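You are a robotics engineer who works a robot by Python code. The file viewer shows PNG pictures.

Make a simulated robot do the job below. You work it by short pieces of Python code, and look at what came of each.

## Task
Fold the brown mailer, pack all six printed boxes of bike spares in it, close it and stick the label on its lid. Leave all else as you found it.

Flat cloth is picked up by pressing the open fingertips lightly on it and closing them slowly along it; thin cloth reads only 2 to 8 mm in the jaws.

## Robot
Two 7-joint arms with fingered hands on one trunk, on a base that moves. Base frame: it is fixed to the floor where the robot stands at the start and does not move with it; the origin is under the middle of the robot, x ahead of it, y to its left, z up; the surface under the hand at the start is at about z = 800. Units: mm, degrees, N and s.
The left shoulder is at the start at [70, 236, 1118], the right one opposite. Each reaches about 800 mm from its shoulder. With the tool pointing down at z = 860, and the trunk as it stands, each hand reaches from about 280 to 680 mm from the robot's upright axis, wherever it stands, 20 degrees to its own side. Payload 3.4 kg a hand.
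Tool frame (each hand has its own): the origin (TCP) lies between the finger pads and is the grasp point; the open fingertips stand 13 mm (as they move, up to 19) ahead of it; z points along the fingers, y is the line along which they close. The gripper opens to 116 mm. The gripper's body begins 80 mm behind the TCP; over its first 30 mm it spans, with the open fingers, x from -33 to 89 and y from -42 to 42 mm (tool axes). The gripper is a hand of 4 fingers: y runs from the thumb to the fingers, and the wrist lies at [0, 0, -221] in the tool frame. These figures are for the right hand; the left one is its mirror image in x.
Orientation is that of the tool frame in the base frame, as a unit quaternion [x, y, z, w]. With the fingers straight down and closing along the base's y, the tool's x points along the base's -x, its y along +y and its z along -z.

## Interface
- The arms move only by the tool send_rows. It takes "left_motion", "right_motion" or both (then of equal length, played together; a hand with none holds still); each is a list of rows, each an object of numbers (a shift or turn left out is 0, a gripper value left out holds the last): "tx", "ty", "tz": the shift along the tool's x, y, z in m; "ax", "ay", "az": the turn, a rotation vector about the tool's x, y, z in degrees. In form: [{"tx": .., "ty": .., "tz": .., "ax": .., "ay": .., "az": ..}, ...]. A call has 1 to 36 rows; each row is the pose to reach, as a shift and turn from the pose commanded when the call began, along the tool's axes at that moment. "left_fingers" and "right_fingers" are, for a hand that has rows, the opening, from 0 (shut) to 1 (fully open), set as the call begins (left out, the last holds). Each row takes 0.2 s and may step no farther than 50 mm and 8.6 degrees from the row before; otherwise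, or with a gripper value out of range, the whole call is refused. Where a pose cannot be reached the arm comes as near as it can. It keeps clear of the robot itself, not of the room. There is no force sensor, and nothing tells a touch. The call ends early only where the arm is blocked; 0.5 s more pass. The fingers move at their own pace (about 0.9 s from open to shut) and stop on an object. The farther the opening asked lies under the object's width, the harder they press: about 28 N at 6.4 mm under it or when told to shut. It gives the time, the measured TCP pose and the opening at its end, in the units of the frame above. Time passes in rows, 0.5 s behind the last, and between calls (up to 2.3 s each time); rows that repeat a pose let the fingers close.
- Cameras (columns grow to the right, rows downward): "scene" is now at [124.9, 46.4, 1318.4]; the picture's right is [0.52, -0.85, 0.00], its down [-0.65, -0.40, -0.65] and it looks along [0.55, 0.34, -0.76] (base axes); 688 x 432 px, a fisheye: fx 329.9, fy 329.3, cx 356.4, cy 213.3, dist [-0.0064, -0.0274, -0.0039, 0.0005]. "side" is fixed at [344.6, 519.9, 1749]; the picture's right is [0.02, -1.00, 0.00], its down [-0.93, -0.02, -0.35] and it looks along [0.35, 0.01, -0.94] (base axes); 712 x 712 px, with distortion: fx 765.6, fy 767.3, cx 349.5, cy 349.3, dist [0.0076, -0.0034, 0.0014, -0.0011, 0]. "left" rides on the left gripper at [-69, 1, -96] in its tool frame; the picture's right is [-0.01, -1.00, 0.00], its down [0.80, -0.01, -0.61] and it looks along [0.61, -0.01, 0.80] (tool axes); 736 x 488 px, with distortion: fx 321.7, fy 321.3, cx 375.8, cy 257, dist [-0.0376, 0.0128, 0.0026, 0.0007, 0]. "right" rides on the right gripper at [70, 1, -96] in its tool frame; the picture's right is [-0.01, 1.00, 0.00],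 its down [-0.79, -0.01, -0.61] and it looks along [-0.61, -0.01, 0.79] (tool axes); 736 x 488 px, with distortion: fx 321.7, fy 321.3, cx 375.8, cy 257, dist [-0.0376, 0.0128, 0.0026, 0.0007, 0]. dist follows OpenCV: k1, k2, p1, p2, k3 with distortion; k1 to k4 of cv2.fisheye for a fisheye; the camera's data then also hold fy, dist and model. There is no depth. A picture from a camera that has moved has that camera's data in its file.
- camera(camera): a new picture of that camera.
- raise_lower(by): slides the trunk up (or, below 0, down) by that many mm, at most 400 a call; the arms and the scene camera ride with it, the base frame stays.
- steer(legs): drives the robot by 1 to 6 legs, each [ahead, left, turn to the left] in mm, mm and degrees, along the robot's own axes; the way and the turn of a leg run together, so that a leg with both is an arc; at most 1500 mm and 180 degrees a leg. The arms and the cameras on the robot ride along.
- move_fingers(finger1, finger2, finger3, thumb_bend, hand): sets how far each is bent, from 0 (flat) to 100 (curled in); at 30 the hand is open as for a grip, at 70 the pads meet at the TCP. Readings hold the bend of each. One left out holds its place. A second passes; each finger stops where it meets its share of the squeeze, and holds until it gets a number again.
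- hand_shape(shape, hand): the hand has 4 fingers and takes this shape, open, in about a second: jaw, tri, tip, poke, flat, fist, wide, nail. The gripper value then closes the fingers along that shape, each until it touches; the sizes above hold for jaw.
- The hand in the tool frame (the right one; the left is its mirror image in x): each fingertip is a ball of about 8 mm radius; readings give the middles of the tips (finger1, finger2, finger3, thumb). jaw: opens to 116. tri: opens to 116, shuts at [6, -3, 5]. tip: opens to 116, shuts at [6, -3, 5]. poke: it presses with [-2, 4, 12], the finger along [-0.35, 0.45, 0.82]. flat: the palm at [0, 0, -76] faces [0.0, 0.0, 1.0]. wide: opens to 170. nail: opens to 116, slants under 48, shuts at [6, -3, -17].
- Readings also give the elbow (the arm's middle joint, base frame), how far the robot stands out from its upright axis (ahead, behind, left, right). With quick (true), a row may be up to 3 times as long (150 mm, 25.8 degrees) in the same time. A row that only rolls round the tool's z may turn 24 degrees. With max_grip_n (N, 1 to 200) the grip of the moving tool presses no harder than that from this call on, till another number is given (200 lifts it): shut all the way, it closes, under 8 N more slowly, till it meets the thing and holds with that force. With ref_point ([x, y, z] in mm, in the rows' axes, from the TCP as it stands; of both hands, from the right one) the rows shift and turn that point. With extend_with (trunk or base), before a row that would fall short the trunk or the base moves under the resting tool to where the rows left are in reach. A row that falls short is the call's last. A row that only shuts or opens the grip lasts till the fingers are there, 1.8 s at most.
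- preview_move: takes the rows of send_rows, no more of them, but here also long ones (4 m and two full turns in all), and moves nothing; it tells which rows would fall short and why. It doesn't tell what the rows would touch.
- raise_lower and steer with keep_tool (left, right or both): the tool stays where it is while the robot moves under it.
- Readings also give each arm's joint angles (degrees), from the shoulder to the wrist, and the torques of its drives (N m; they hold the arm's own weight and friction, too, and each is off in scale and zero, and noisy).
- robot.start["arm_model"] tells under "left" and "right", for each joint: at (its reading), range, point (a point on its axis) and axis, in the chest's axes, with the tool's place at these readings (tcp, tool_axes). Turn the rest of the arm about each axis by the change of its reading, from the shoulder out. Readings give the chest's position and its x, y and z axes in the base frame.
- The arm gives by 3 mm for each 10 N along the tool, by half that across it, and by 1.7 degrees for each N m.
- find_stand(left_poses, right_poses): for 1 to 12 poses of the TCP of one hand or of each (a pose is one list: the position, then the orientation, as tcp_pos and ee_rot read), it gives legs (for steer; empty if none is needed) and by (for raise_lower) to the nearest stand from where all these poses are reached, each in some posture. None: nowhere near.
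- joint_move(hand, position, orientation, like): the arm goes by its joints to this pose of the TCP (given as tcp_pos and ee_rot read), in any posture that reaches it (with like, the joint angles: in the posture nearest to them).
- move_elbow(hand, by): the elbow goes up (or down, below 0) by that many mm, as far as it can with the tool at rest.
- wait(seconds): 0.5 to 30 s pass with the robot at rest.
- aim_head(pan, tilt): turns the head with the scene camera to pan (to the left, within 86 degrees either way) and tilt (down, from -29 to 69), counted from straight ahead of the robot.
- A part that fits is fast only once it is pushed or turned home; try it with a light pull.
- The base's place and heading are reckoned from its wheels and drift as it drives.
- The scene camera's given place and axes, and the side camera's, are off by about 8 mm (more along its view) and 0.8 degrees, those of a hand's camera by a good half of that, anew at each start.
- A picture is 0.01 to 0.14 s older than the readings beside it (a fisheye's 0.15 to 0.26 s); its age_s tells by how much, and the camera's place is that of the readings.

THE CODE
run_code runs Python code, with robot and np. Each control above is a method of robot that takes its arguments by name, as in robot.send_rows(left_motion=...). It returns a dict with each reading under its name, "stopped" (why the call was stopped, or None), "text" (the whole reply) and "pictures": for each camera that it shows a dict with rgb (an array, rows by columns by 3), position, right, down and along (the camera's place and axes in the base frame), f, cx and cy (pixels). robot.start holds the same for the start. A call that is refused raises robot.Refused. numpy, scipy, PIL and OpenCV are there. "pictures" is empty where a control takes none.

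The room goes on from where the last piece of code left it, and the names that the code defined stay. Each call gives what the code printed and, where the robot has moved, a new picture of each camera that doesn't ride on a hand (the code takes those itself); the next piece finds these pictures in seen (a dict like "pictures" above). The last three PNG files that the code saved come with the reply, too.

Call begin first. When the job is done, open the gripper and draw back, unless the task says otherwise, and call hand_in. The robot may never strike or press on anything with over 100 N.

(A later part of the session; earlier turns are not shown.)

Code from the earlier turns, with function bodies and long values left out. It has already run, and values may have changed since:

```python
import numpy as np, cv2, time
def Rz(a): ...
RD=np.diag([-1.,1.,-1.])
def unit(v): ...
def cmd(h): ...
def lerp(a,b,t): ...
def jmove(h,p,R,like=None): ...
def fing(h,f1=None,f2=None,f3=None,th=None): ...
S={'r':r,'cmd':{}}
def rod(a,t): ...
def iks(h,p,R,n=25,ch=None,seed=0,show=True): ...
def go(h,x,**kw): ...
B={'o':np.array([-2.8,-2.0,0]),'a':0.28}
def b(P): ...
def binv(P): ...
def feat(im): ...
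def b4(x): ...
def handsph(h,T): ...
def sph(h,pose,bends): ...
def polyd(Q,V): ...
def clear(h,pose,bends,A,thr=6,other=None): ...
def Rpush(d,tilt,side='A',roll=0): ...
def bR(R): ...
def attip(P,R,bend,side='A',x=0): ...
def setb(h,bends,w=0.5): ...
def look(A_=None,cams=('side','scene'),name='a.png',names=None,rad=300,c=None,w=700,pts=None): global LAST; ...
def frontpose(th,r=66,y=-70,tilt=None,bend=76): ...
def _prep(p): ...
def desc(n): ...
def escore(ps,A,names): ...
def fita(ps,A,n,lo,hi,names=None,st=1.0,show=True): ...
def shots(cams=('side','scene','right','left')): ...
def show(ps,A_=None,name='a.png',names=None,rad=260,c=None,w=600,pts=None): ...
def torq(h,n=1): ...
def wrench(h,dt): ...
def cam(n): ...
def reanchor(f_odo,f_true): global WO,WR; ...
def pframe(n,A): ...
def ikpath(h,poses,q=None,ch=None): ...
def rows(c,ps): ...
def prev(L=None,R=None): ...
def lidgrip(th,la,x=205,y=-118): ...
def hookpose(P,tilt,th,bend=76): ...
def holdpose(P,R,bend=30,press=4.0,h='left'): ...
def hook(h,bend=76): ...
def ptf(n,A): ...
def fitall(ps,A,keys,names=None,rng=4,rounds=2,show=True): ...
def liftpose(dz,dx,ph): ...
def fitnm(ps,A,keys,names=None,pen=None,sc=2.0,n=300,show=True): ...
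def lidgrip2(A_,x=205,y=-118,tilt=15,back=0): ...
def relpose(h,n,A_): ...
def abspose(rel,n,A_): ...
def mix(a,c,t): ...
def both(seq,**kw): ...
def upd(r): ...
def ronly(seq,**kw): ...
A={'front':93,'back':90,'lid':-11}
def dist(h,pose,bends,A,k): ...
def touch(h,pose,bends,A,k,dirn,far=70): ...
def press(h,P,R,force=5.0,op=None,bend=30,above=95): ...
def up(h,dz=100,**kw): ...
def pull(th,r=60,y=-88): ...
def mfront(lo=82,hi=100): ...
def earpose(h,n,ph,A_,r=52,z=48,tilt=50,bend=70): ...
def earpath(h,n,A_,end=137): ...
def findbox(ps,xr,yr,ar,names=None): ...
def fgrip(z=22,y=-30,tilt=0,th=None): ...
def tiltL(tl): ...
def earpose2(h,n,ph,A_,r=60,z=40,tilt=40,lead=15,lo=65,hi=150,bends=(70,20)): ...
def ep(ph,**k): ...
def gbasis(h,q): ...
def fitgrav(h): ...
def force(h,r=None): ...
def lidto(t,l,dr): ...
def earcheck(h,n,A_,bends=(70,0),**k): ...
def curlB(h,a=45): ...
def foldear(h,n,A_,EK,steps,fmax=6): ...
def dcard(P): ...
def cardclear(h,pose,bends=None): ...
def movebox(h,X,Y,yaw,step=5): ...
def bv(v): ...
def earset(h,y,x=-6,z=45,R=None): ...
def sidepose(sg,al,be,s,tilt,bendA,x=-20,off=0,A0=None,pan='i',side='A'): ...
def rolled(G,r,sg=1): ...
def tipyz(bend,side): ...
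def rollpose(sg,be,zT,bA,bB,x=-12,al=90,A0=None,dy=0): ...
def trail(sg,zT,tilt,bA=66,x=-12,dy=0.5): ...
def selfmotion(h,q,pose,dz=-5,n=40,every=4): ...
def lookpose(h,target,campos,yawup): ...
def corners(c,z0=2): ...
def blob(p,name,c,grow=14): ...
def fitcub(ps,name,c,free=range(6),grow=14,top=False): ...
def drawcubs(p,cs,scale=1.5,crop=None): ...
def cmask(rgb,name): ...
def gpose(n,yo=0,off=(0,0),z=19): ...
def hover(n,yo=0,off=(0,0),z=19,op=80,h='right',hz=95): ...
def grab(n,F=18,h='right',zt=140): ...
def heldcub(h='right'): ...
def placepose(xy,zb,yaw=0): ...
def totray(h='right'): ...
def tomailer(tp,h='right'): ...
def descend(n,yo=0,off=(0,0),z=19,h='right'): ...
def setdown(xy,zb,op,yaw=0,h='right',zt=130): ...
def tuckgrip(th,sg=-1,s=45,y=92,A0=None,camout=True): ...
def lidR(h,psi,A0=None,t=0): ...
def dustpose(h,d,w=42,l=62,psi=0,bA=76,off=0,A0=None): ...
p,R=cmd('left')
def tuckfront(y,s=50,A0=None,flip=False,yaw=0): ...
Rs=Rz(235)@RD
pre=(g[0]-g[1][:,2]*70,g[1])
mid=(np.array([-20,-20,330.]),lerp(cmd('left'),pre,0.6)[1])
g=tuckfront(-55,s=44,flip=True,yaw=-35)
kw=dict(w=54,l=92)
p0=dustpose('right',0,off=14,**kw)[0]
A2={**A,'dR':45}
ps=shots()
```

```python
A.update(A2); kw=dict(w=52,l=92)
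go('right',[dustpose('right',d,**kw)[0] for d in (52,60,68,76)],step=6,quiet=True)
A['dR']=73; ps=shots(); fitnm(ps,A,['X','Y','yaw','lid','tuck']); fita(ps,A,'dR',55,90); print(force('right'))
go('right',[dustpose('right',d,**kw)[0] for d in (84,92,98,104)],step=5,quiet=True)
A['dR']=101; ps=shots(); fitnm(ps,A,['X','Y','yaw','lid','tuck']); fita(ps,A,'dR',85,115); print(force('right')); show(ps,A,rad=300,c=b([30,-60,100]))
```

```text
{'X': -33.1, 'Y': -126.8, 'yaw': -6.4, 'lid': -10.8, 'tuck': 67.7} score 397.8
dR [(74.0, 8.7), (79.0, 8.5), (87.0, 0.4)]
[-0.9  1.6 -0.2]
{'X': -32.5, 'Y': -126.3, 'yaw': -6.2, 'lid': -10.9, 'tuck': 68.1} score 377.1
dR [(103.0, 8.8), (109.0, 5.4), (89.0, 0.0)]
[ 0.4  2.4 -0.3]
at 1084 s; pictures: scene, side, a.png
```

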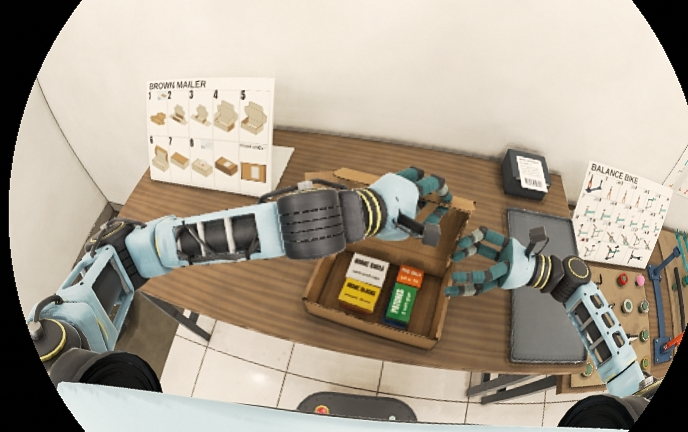

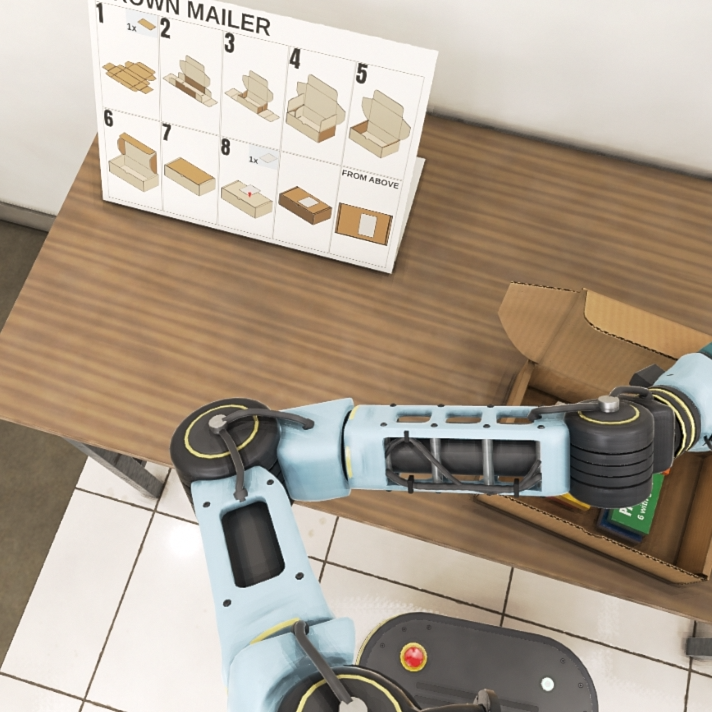

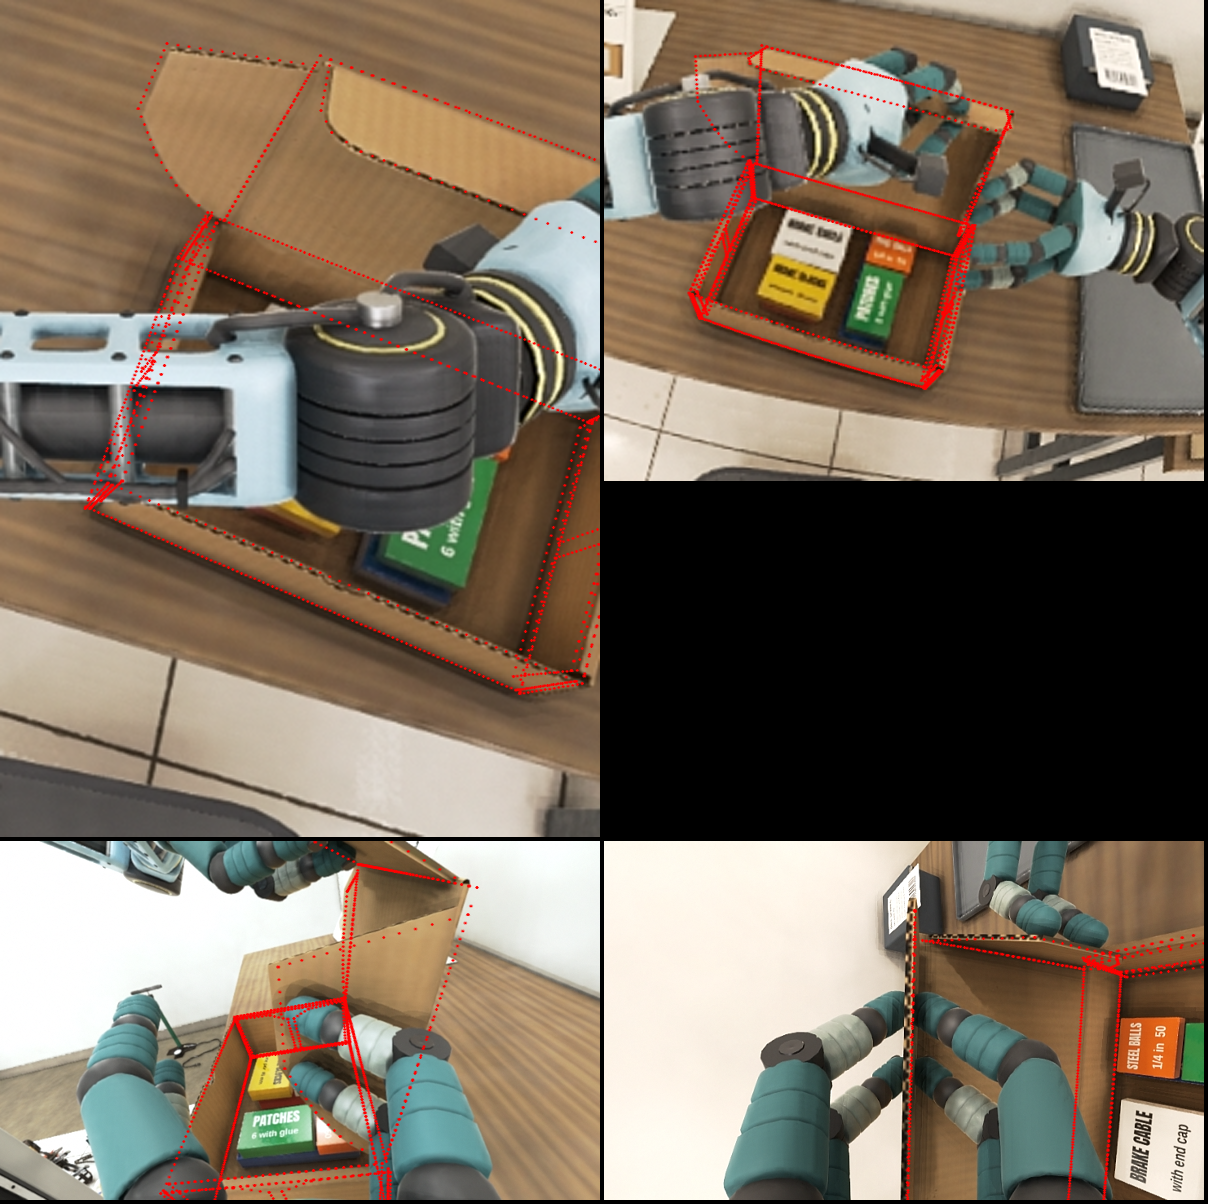

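```python
pp=[dustpose('right',d,**kw)[0] for d in (92,80,68,56,48)]
go('right',pp+[(pp[-1][0]+bv([0,-60,0]),pp[-1][1])],step=10,quiet=True)
A['dR']=64; ps=shots(); fita(ps,A,'dR',45,85); fitnm(ps,A,['X','Y','yaw','lid','tuck','dR'])
p,R=cmd('left'); go('left',(p,R),lf=0.4,hold=3,quiet=True); go('left',[(p-R[:,2]*70,R),(np.array([-20,20,320.]),R)],step=25,quiet=True)
ps=shots(); fitnm(ps,A,['X','Y','yaw','lid','tuck','dR']); show(ps,A,rad=300,c=b([30,0,100]))
p0=dustpose('left',0,off=14,w=54,l=92)[0]; preL=(p0[0]+bv([0,50,0]),p0[1]); midL=(np.array([10,130,260.]),lerp(cmd('left'),preL,0.5)[1])
pl=[midL,preL,p0]+[dustpose('left',d,w=54,l=92)[0] for d in (0,50,104)]
prev(L=pl); ikpath('left',pl); print(cardclear('left',preL,(76,20)),[clear('left',lerp(midL,preL,t),(76,20),A,thr=15) for t in np.linspace(0,1,5)],[clear('left',lerp(cmd('left'),midL,t),(76,20),A,thr=15) for t in np.linspace(0,1,5)])
```

```text
dR [(70.0, 5.6), (61.0, 3.0)]
{'X': -33.0, 'Y': -127.2, 'yaw': -6.2, 'lid': -10.2, 'tuck': 66.8, 'dR': 72.0} score 417.1
Traceback (most recent call last):
  File "code156", line 4, in <module>
    p,R=cmd('left'); go('left',(p,R),lf=0.4,hold=3,quiet=True); go('left',[(p-R[:,2]*70,R),(np.array([-20,20,320.]),R)],step=25,quiet=True)
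                                                                ~~^^^^^^^^^^^^^^^^^^^^^^^^^^^^^^^^^^^^^^^^^^^^^^^^^^^^^^^^^^^^^^^^^^^^^^^^^
Short: of 10 rows: left hand would fall short: row 4, 5, 6, 7, 8, 9, 10 (row 4: joint 4 at its end (1 is at the shoulder); short by 5.0 mm and 0.0 degrees; the last pose is in reach with the trunk moved by 50.0 mm; with extend_with the robot looks for a place from which the rows are in reach)
left fingertips at the last pose, as now bent (base frame): [[594.0, 340.0, 1150.0], [623.0, 363.0, 1138.0], [592.0, 374.0, 1086.0], [564.0, 352.0, 1097.0]]
at 1089 s; pictures: scene, side
```

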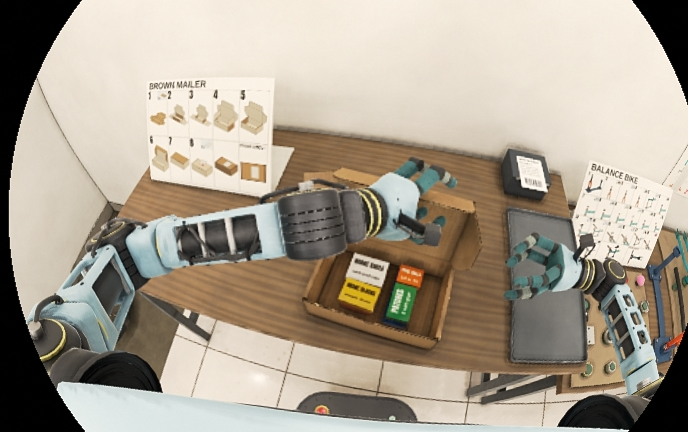

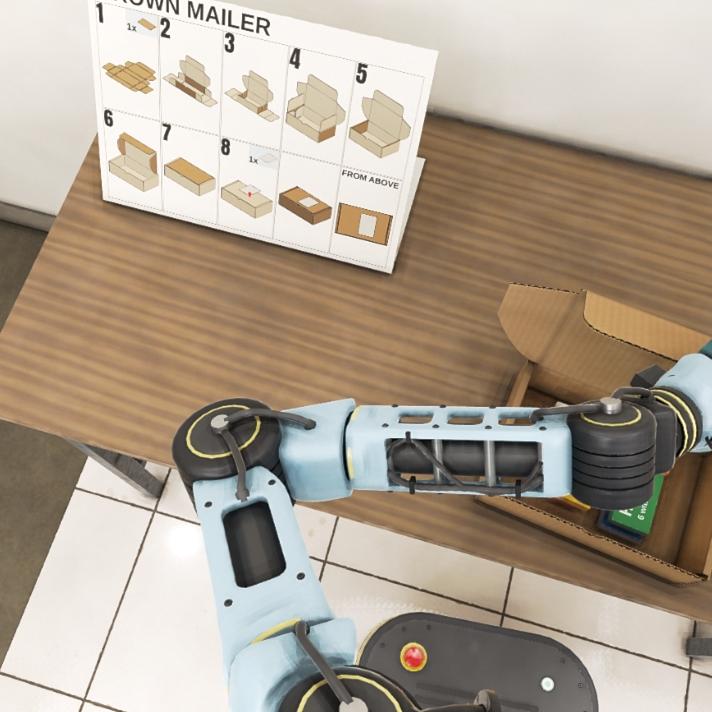

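```python
go('left',[(p-R[:,2]*70,R),mid],step=25)
ps=shots(); fitnm(ps,A,['X','Y','yaw','lid','tuck','dR']); show(ps,A,rad=300,c=b([30,0,100]))
p0=dustpose('left',0,off=14,w=54,l=92)[0]; preL=(p0[0]+bv([0,50,0]),p0[1]); midL=(np.array([20,120,280.]),lerp(cmd('left'),preL,0.4)[1])
pl=[midL,preL,p0]+[dustpose('left',d,w=54,l=92)[0] for d in (0,50,104)]
prev(L=pl); ikpath('left',pl); print(cardclear('left',preL,(76,20)),[clear('left',lerp(midL,preL,t),(76,20),A,thr=15) for t in np.linspace(0,1,5)],[clear('left',lerp(cmd('left'),midL,t),(76,20),A,thr=15) for t in np.linspace(0,1,5)])
```

```text
left pos [-18.  -19.3 331.1] err [2.  0.7 1.1] rot err [ 0.1 -0.2  0. ] open 46.6 bend [54.0, 54.0, 54.0, 54.0] q [70, 61, -56, 137, 82, -72, 39]
{'X': -32.9, 'Y': -127.6, 'yaw': -6.0, 'lid': -9.5, 'tuck': 66.2, 'dR': 72.9} score 492.2
of 20: left hand would fall short: row 12, 13, 14, 15, 16 (row 12: the arm is stretched; short by 7.0 mm and 2.0 degrees; another posture of the arm reaches the last pose; with extend_with the robot looks for a place from which the rows are in reach)
left 
   q [51, 71, -49, 98, 126, -74, -6] m 38 err 0.0 0.0 elbow [-306.  348.  394.] wrist [ -8. 291. 417.]
   q [54, 22, -35, 20, 125, -110, -11] m 5 err 36.9 1.4 elbow [-161.  197.  313.] wrist [103. 293. 194.]
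   q [52, 15, -25, 20, 114, -107, -11] m 8 err 18.4 0.7 elbow [-156.  172.  303.] wrist [111. 248. 179.]
   q [49, 15, -17, 24, 107, -108, -9] m 7 err 7.8 0.6 elbow [-164.  173.  293.] wrist [106. 250. 174.]
   q [33, 23, -21, 52, 119, -101, 0] m 14 err 0.0 0.0 elbow [-224.  202.  248.] wrist [ 69. 243. 176.]
   q [25, 24, -22, 68, 119, -93, 5] m 22 err 0.0 0.0 elbow [-256.  201.  227.] wrist [ 45. 200. 179.]
(26, 'wr') [[], [], [], [], []] [[], [], [], [], []]
at 1091 s; pictures: scene, side, a.png
```

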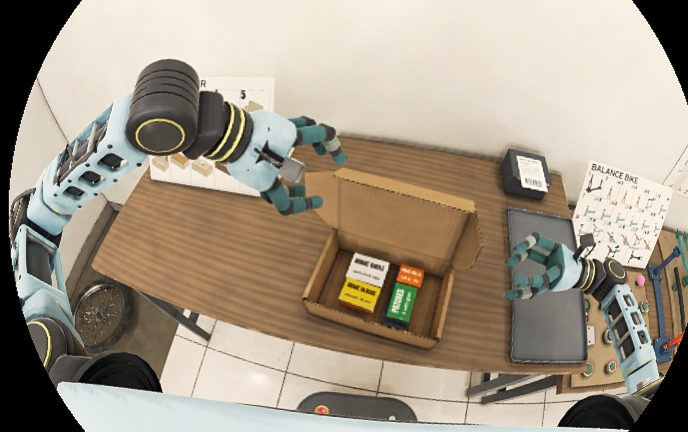

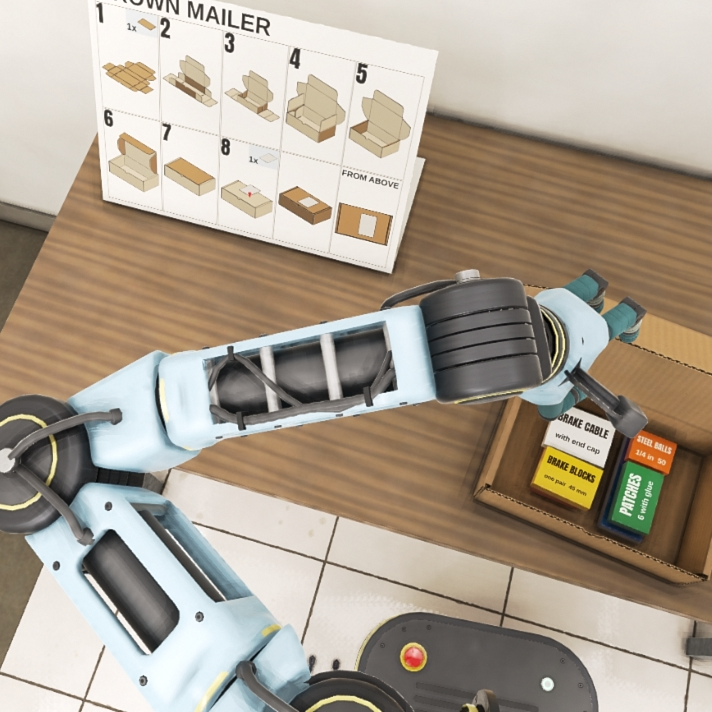

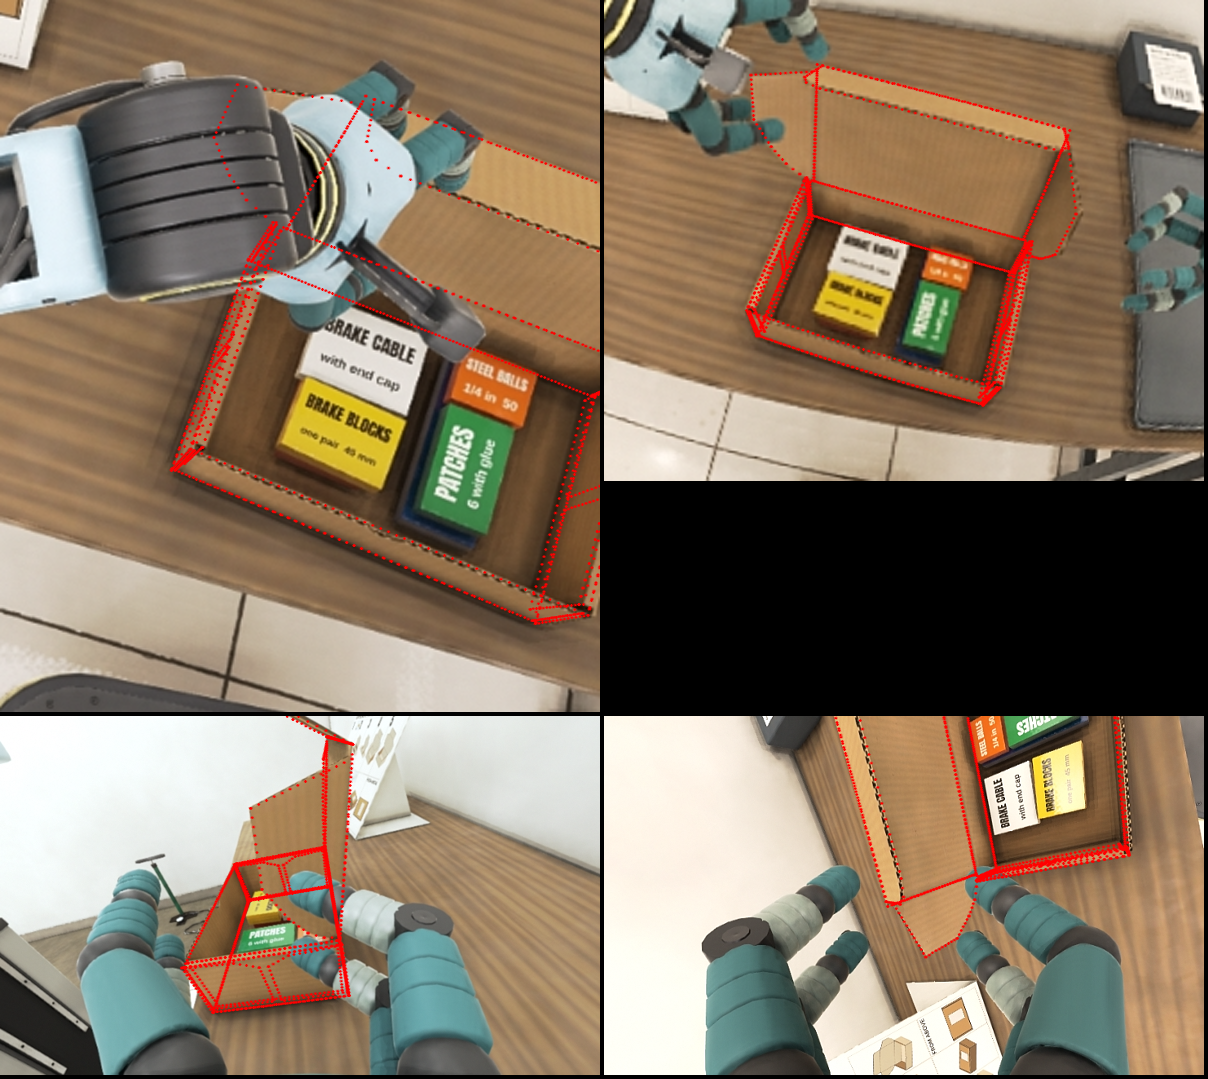

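```python
go('left',midL,step=30)
g=tuckfront(50,s=44,flip=True,yaw=35); pre=(g[0]-g[1][:,2]*62,g[1]); p,R=cmd('right')
m0=(np.array([20,-400,260.]),R); m1=(np.array([-10,-260,335.]),lerp(m0,pre,0.7)[1]); m1=(m1[0],Rz(0)@m1[1])
pr=[m0,m1,pre,g]; prev(R=pr); ikpath('right',pr)
for a_,b_ in zip([cmd('right')]+pr[:-1],pr): print([clear('right',lerp(a_,b_,t),54,A,thr=12) for t in np.linspace(0,1,6)])
```

```text
left pos [ 19.5 120.9 280.8] err [-0.5  0.9  0.8] rot err [-0.1  0.1  0. ] open 46.6 bend [54.0, 54.0, 54.0, 54.0] q [52, 72, -51, 99, 127, -72, -7]
of 20: right hand would fall short: row 11, 12, 13, 14, 15, 16, 17, 18, 19, 20 (row 11: joint 4 at its end (1 is at the shoulder); short by 8.0 mm and 3.0 degrees; another posture of the arm reaches the last pose; with extend_with the robot looks for a place from which the rows are in reach)
right 
   q [-10, 46, 16, 92, 136, -87, 14] m 28 err 0.0 0.0 elbow [-306. -580.  264.] wrist [  -4. -620.  260.]
   q [-20, 48, 22, 143, 74, -59, 41] m 1 err 69.1 9.3 elbow [-333. -594.  279.] wrist [ -98. -450.  411.]
   q [19, 29, -51, 143, -2, -80, 59] m 1 err 26.9 3.7 elbow [-214. -480.  220.] wrist [-157. -224.  377.]
   q [22, 24, -52, 133, -2, -72, 58] m 11 err 0.0 0.0 elbow [-200. -456.  218.] wrist [-124. -198.  362.]
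[[], [], [], [], [], []]
[[], [], [], [], [], []]
[[], [], [], [], [], []]
[[], [], [], [], [], []]
at 1094 s; pictures: scene, side
```

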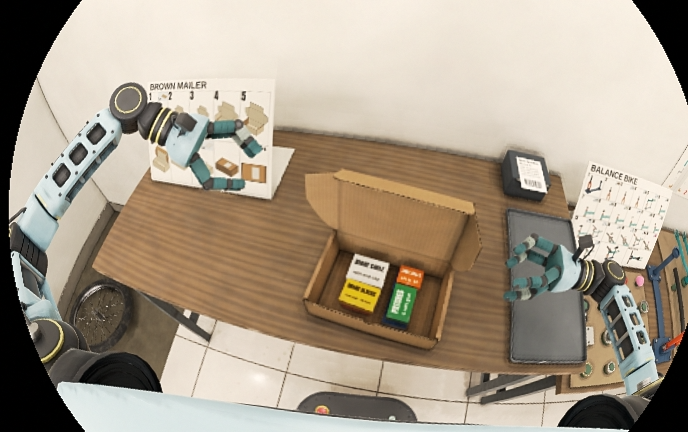

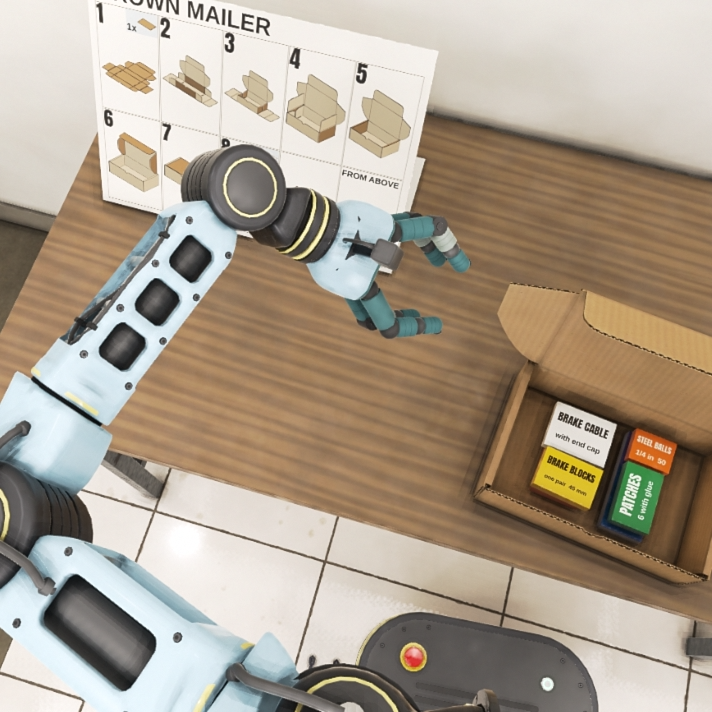

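```python
for yaw in (45,48):
    g=tuckfront(45,s=46,flip=True,yaw=yaw); gs=(g[0]+bv([0,-225,0]),g[1]); p,R=cmd('right')
    m0=(np.array([30,-400,250.]),lerp(cmd('right'),gs,0.4)[1]); pr=[m0,gs,g]; prev(R=pr); ikpath('right',pr)
    for a_,b_ in zip([cmd('right')]+pr[:-1],pr): print([clear('right',lerp(a_,b_,t),54,A,thr=8) for t in np.linspace(0,1,8)])
kw=dict(w=54,l=92,psi=-20)
p0=dustpose('left',0,off=14,**kw)[0]; preL=(p0[0]+bv([0,50,0]),p0[1])
pl=[preL,p0]+[dustpose('left',d,**kw)[0] for d in (0,50,104)]
prev(L=pl); ikpath('left',pl); print(cardclear('left',preL,(76,20)),[clear('left',lerp(cmd('left'),preL,t),(76,20),A,thr=15) for t in np.linspace(0,1,5)])
for d in (0,50,104): P_,A2=dustpose('left',d,**kw); print(clear('left',P_,(76,20),A2,other=(g,70)))
```

```text
of 18: right hand would fall short: row 10, 11, 12, 13, 14, 15, 16, 17, 18 (row 10: joint 4 at its end (1 is at the shoulder); short by 5.0 mm and 3.0 degrees; another posture of the arm reaches the last pose; with extend_with the robot looks for a place from which the rows are in reach)
right 
   q [-22, 50, 25, 106, 125, -72, -4] m 38 err 0.0 0.0 elbow [-338. -600.  287.] wrist [ -34. -604.  308.]
   q [-32, 29, 24, 143, 70, -55, -4] m 1 err 14.3 1.9 elbow [-407. -531.  238.] wrist [-128. -465.  342.]
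   q [3, 14, -33, 134, 11, -61, 31] m 10 err 0.0 0.0 elbow [-279. -428.  185.] wrist [-109. -235.  349.]
[[], [], [], [], [], [], [], []]
[[], [], [], [], [], [], [], []]
[[], [], ['dR:t2 -2'], [], [], [], ['tuck:blk 6'], ['tuck:blk 6']]
of 18: right hand would fall short: row 11, 12, 13, 14 (row 11: joint 4 at its end (1 is at the shoulder); short by 10.0 mm and 0.0 degrees; another posture of the arm reaches the last pose; with extend_with the robot looks for a place from which the rows are in reach)
right 
   q [-21, 49, 24, 105, 126, -73, -4] m 38 err 0.0 0.0 elbow [-336. -598.  285.] wrist [ -32. -606.  304.]
   q [-30, 28, 24, 143, 75, -56, -8] m 1 err 0.0 0.0 elbow [-404. -528.  235.] wrist [-126. -468.  344.]
   q [2, 15, -31, 134, 16, -58, 27] m 10 err 0.0 0.0 elbow [-281. -433.  185.] wrist [-102. -244.  344.]
[[], [], [], [], [], [], [], []]
[[], [], [], [], [], [], [], []]
[[], [], ['dR:t2 -2'], ['dR:p2 6'], [], [], ['tuck:blk 1'], ['tuck:blk 1']]
ok
   q [37, 32, -34, 47, 134, -83, -6] m 30 err 0.0 0.0 elbow [-225.  238.  276.] wrist [ 58. 294. 178.]
   q [28, 22, -14, 59, 113, -82, 3] m 33 err 0.0 0.0 elbow [-243.  200.  238.] wrist [ 53. 244. 178.]
   q [23, 21, -9, 64, 110, -83, 5] m 32 err 0.0 0.0 elbow [-258.  196.  228.] wrist [ 39. 245. 181.]
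   q [12, 23, -6, 81, 111, -81, 10] m 34 err 0.0 0.0 elbow [-308.  203.  211.] wrist [ -6. 238. 188.]
   q [5, 21, -8, 91, 108, -75, 13] m 40 err 0.0 0.0 elbow [-335.  191.  200.] wrist [-30. 194. 191.]
(77, 'palm') [[], [], [], [], []]
['dL:t0 -0']
['dL:t0 -0']
['dL:t1 0']
at 1094 s; pictures: scene, side
```

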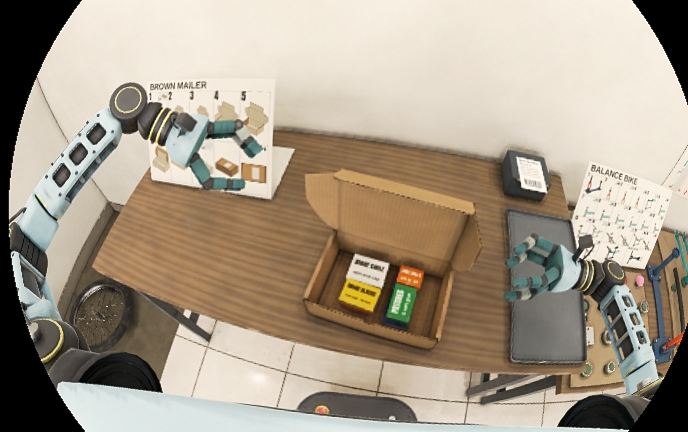

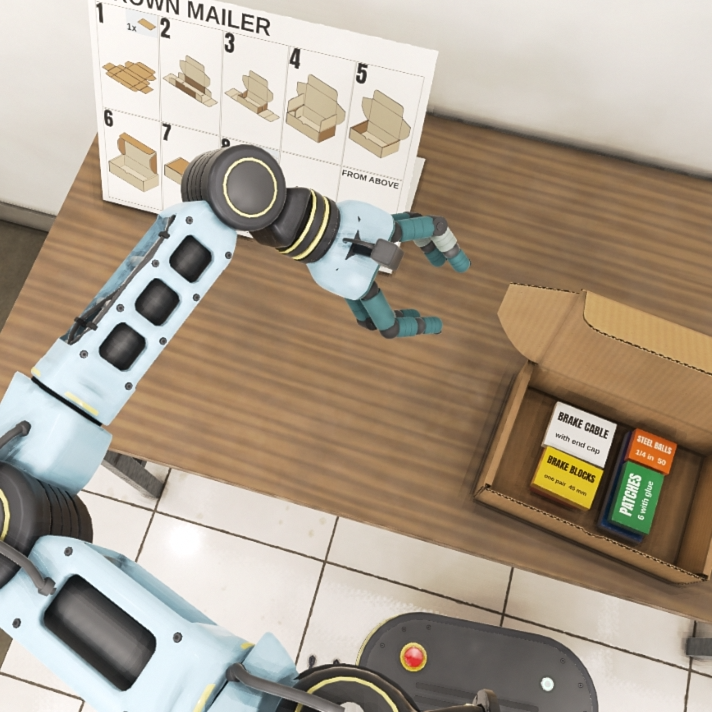

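```python
g=tuckfront(55,s=44,flip=True,yaw=35); F=pframe('tuck',A)
pre=(g[0]+F[:,0]*56+F[:,1]*20,g[1]); p,R=cmd('right')
def turnz(R,z):
    z=unit(z); ax=np.cross(R[:,2],z); return rod(unit(ax),np.arccos(np.clip(R[:,2]@z,-1,1)))@R
m0=(np.array([40,-370,300.]),turnz(R,[0.0,0.85,-0.5])); m1=(np.array([10,-200,370.]),turnz(g[1],[0.15,0.5,-0.85])); m2=(np.array([-25,-60,345.]),turnz(g[1],[0.5,0.45,-0.72]))
pr=[m0,m1,m2,pre,g]; prev(R=pr); ikpath('right',pr)
for a_,b_ in zip([cmd('right')]+pr[:-1],pr): print([clear('right',lerp(a_,b_,t),54,A,thr=10,other=(cmd('left'),None)) for t in np.linspace(0,1,6)])
```

```text
ok
   q [10, 75, -6, 102, 133, -77, 29] m 31 err 0.0 0.0 elbow [-254. -637.  385.] wrist [  40. -561.  412.]
   q [71, 52, -48, 123, 94, -87, 50] m 21 err 0.0 0.0 elbow [-119. -559.  410.] wrist [ -23. -311.  559.]
   q [91, 27, -79, 131, 58, -82, 94] m 13 err 0.0 0.0 elbow [ -58. -452.  461.] wrist [-137. -161.  507.]
   q [75, 28, -92, 137, 11, -83, 103] m 7 err 0.0 0.0 elbow [ -68. -456.  384.] wrist [-168. -169.  393.]
   q [59, 37, -83, 132, 6, -71, 92] m 12 err 0.0 0.0 elbow [-103. -496.  334.] wrist [-124. -193.  362.]
[[], [], [], [], [], []]
[[], [], [], [], [], []]
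[[], [], [], [], [], []]
[[], [], [], [], [], []]
[[], [], [], [], [], []]
at 1094 s; pictures: scene, side
```

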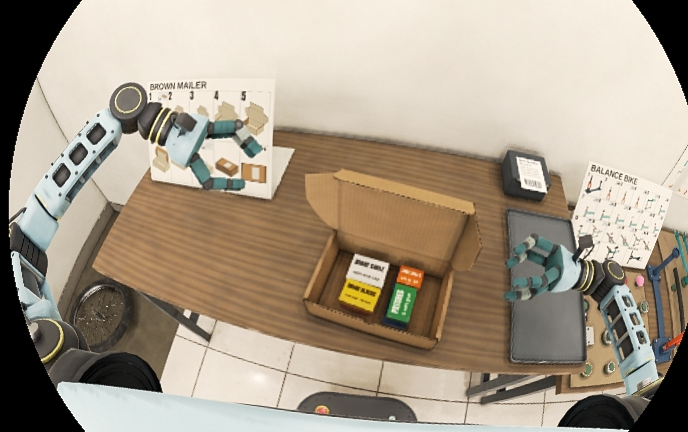

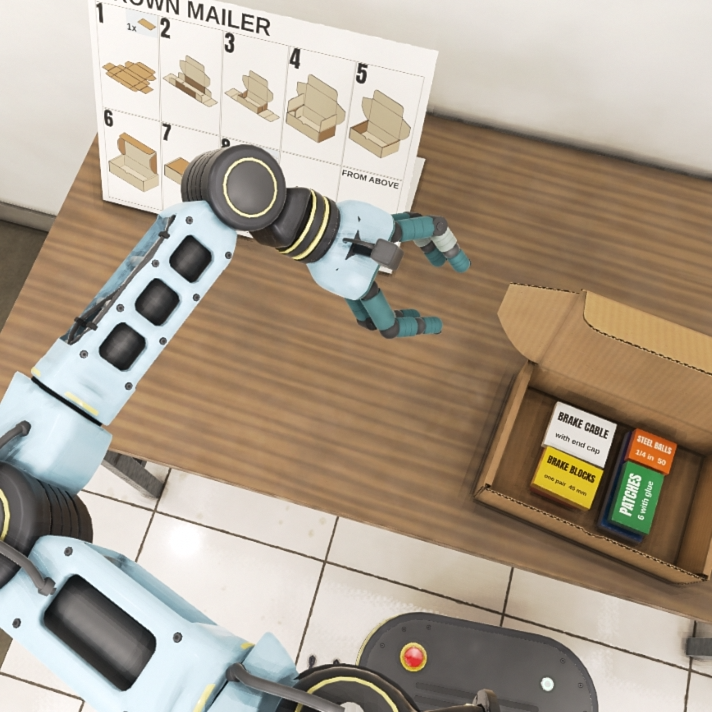

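```python
RPATH=[m0,m1,m2,pre]
go('right',RPATH,step=30,rf=0.4,max_grip_n=200)
setb('left',(30,20),0.5); fing('left',76,76,None,None); upd(robot.wait(seconds=0.8)); print(S['r']['left_fingertips'])
ps=shots(); fitnm(ps,A,['lid','tuck'])
g=tuckfront(55,s=44,flip=True,yaw=35); go('right',g,step=12)
ps=shots(); show(ps,A,rad=300,c=b([30,0,100]))
```

```text
right pos [ -5.4 -57.4 293.6] err [-0.9  0.6  0.4] rot err [-0.   0.1  0. ] open 47.2 bend [54.0, 54.0, 54.0, 54.0] q [63, 28, -83, 138, 8, -85, 94]
[[-18.9, -2.2, -0.4], [19.2, -1.1, -0.8], [19.3, -75.1, 1.0], [-18.8, -75.1, 0.7]]
{'lid': -10.5, 'tuck': 66.7} score 447.7
right pos [ 41.7 -82.7 261.3] err [-1.2  0.4 -1. ] rot err [-0.3  0.1  0.1] open 47.2 bend [54.0, 54.0, 54.0, 54.0] q [62, 37, -84, 133, 8, -72, 93]
at 1106 s; pictures: scene, side, a.png
```

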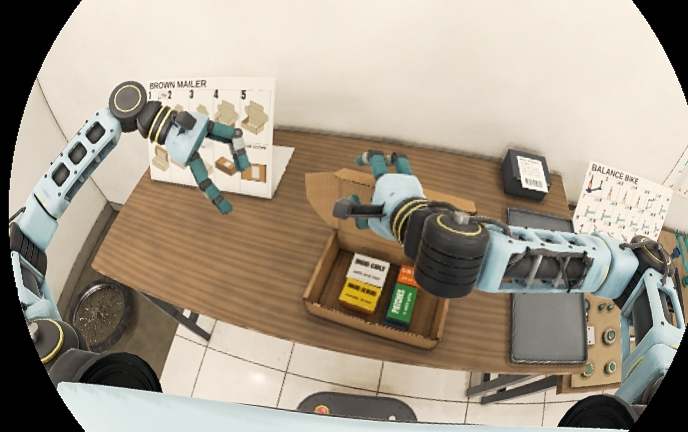

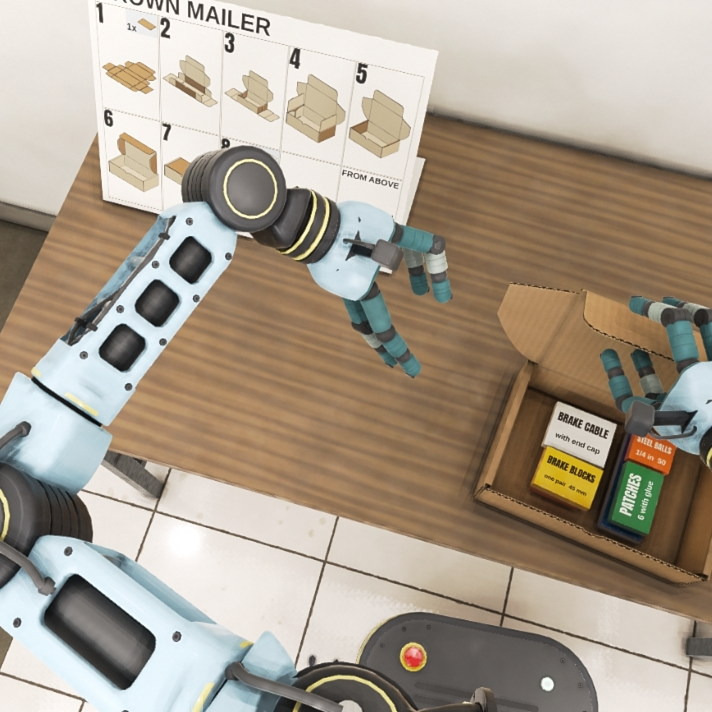

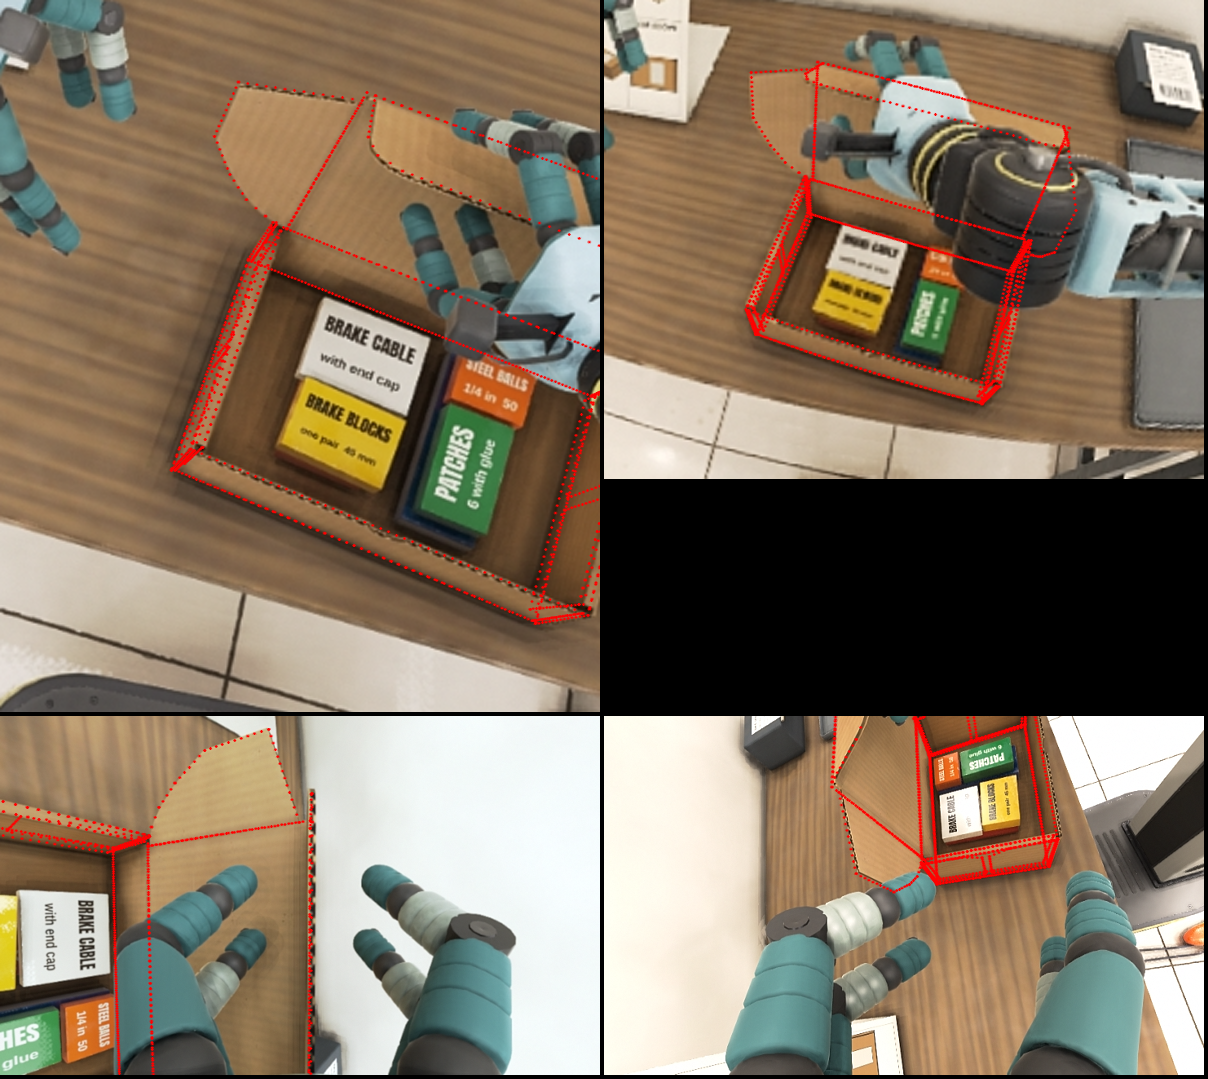

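```python
go('right',cmd('right'),rf=0,hold=4,quiet=True)
p,R=cmd('right'); pb=binv(p); Rb=Rz(-B['a'])@R; B['a']+=9
go('right',(b(pb),bR(Rb)),step=4,astep=1.5)
ps=shots(); B['a']-=2; fitnm(ps,A,['X','Y','yaw','lid','tuck']); fitnm(ps,A,['X','Y','yaw','lid','tuck','dR'])
kw=dict(w=54,l=92,psi=-15)
p0=dustpose('left',0,off=14,**kw)[0]; preL=(p0[0]+bv([0,50,0]),p0[1])
print([clear('left',lerp(cmd('left'),preL,t),None,A,thr=15) for t in np.linspace(0,1,5)])
go('left',preL,step=25)
ps=shots(); fitnm(ps,A,['X','Y','yaw','lid','tuck']); show(ps,A,rad=300,c=b([30,0,100]))
```

```text
right pos [ 34.  -71.  262.4] err [-1.   0.8  0.1] rot err [-0.1  0.2 -0.2] open 0.2 bend [69.0, 71.0, 72.0, 71.0] q [63, 40, -84, 133, 13, -62, 87]
{'X': -35.0, 'Y': -125.1, 'yaw': 1.2, 'lid': -9.3, 'tuck': 65.1} score 474.2
{'X': -35.0, 'Y': -125.1, 'yaw': 1.2, 'lid': -9.3, 'tuck': 62.0, 'dR': 75.5} score 484.2
[[], [], [], [], []]
left pos [ 80.3  98.  164.5] err [-0.9  0.3 -1.4] rot err [-0.1  0.2 -0.1] open 58.8 bend [76.0, 76.0, 20.0, 15.0] q [32, 44, -42, 62, 149, -75, -8]
{'X': -34.5, 'Y': -124.5, 'yaw': 1.3, 'lid': -9.5, 'tuck': 62.5} score 455.6
at 1113 s; pictures: scene, side, a.png
```

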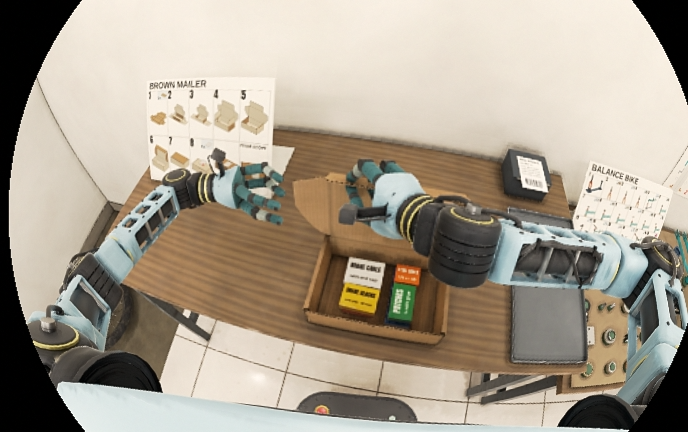

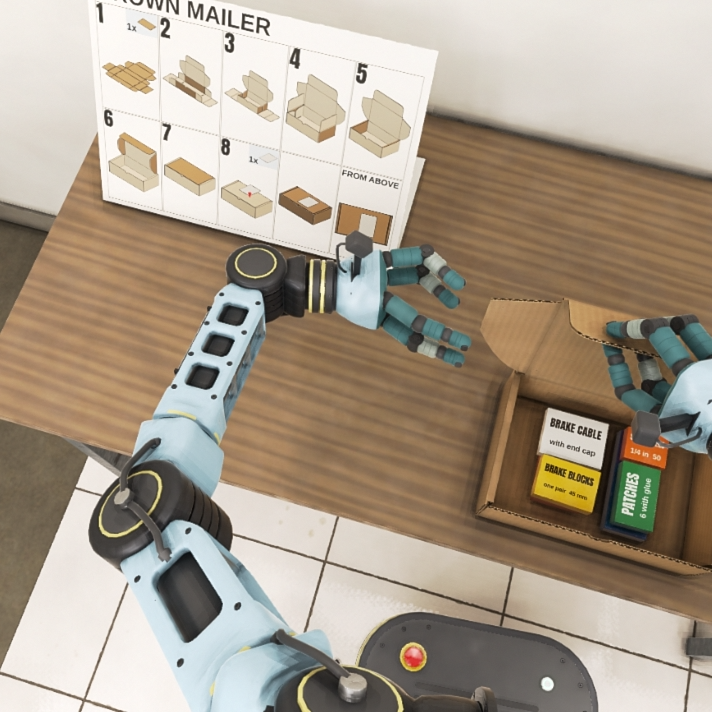

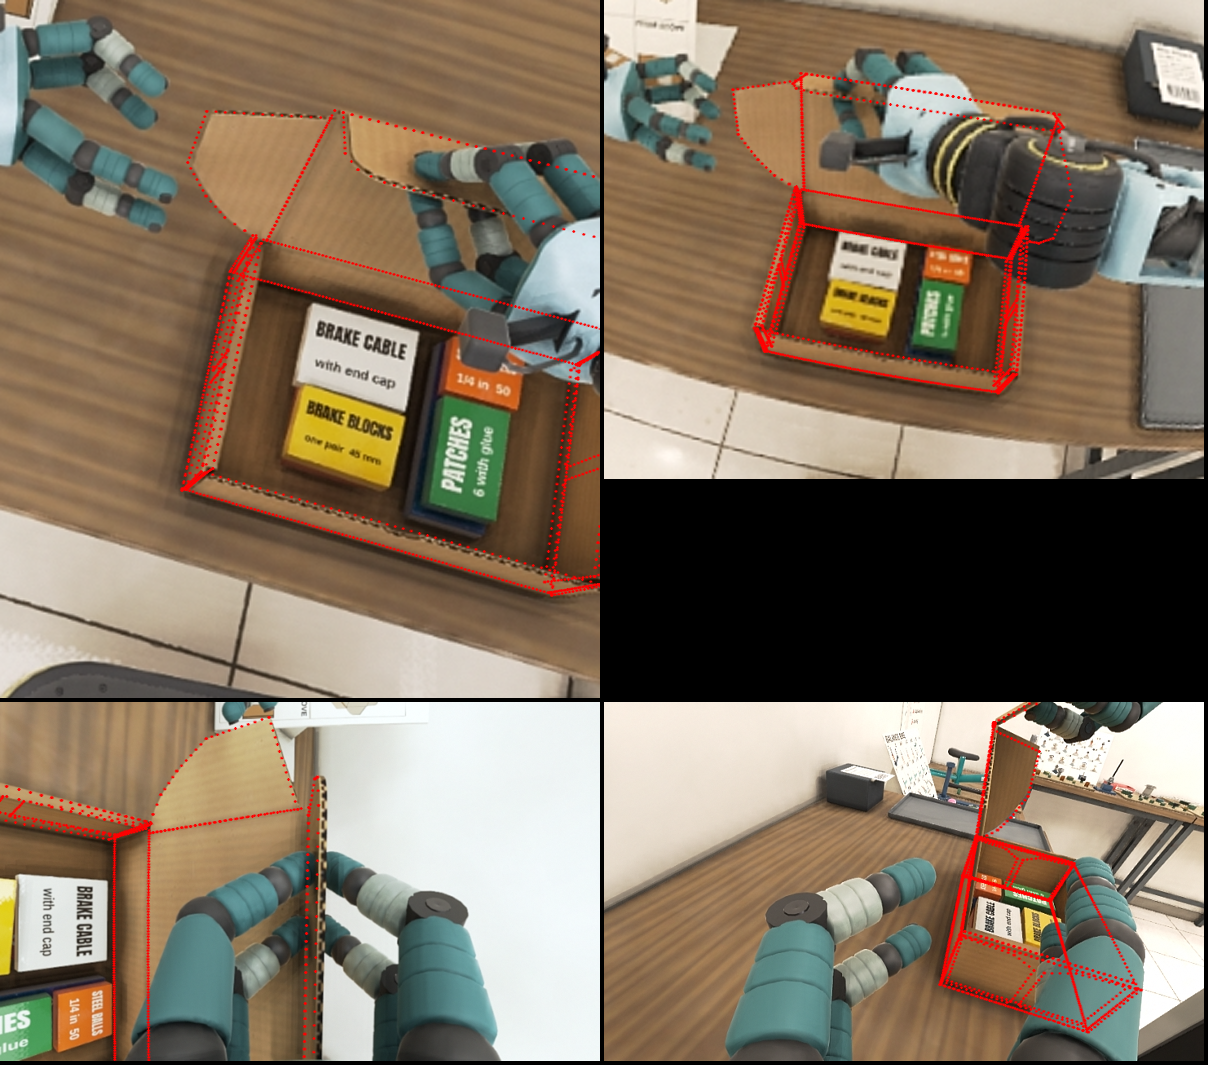

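```python
A['dR']=70
p0=dustpose('left',0,off=14,**kw)[0]
go('left',[p0,dustpose('left',0,**kw)[0]],step=15,quiet=True)
go('left',[dustpose('left',d,**kw)[0] for d in (10,20,30,40,48)],step=6,quiet=True)
A['dL']=45; ps=shots(); fitnm(ps,A,['X','Y','yaw','lid','tuck']); d=fita(ps,A,'dL',5,60); print(force('left')); show(ps,A,rad=300,c=b([30,0,100]),name='b.png')
assert d>32
kw['w']=52
go('left',[dustpose('left',d,**kw)[0] for d in (52,60,68,76)],step=6,quiet=True)
A['dL']=73; ps=shots(); fitnm(ps,A,['X','Y','yaw','lid','tuck']); fita(ps,A,'dL',55,90); print(force('left'))
go('left',[dustpose('left',d,**kw)[0] for d in (84,92,98,103)],step=5,quiet=True)
A['dL']=101; ps=shots(); fitnm(ps,A,['X','Y','yaw','lid','tuck']); fita(ps,A,'dL',85,115); print(force('left')); show(ps,A,rad=300,c=b([30,0,100]))
```

```text
{'X': -39.7, 'Y': -131.2, 'yaw': 3.5, 'lid': -11.3, 'tuck': 61.4} score 438.6
dL [(40.0, 12.8), (19.0, 1.9), (10.0, -1.0)]
[-2.2 -2.   1. ]
{'X': -39.0, 'Y': -132.7, 'yaw': 3.5, 'lid': -11.2, 'tuck': 62.1} score 440.3
dL [(76.0, 15.3)]
[-0.7 -3.2  0.5]
{'X': -36.8, 'Y': -130.6, 'yaw': 3.2, 'lid': -10.6, 'tuck': 62.1} score 395.1
dL [(106.0, 11.3), (110.0, 8.2)]
[ 0.8 -3.5  0.1]
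at 1121 s; pictures: scene, side, b.png, a.png
```

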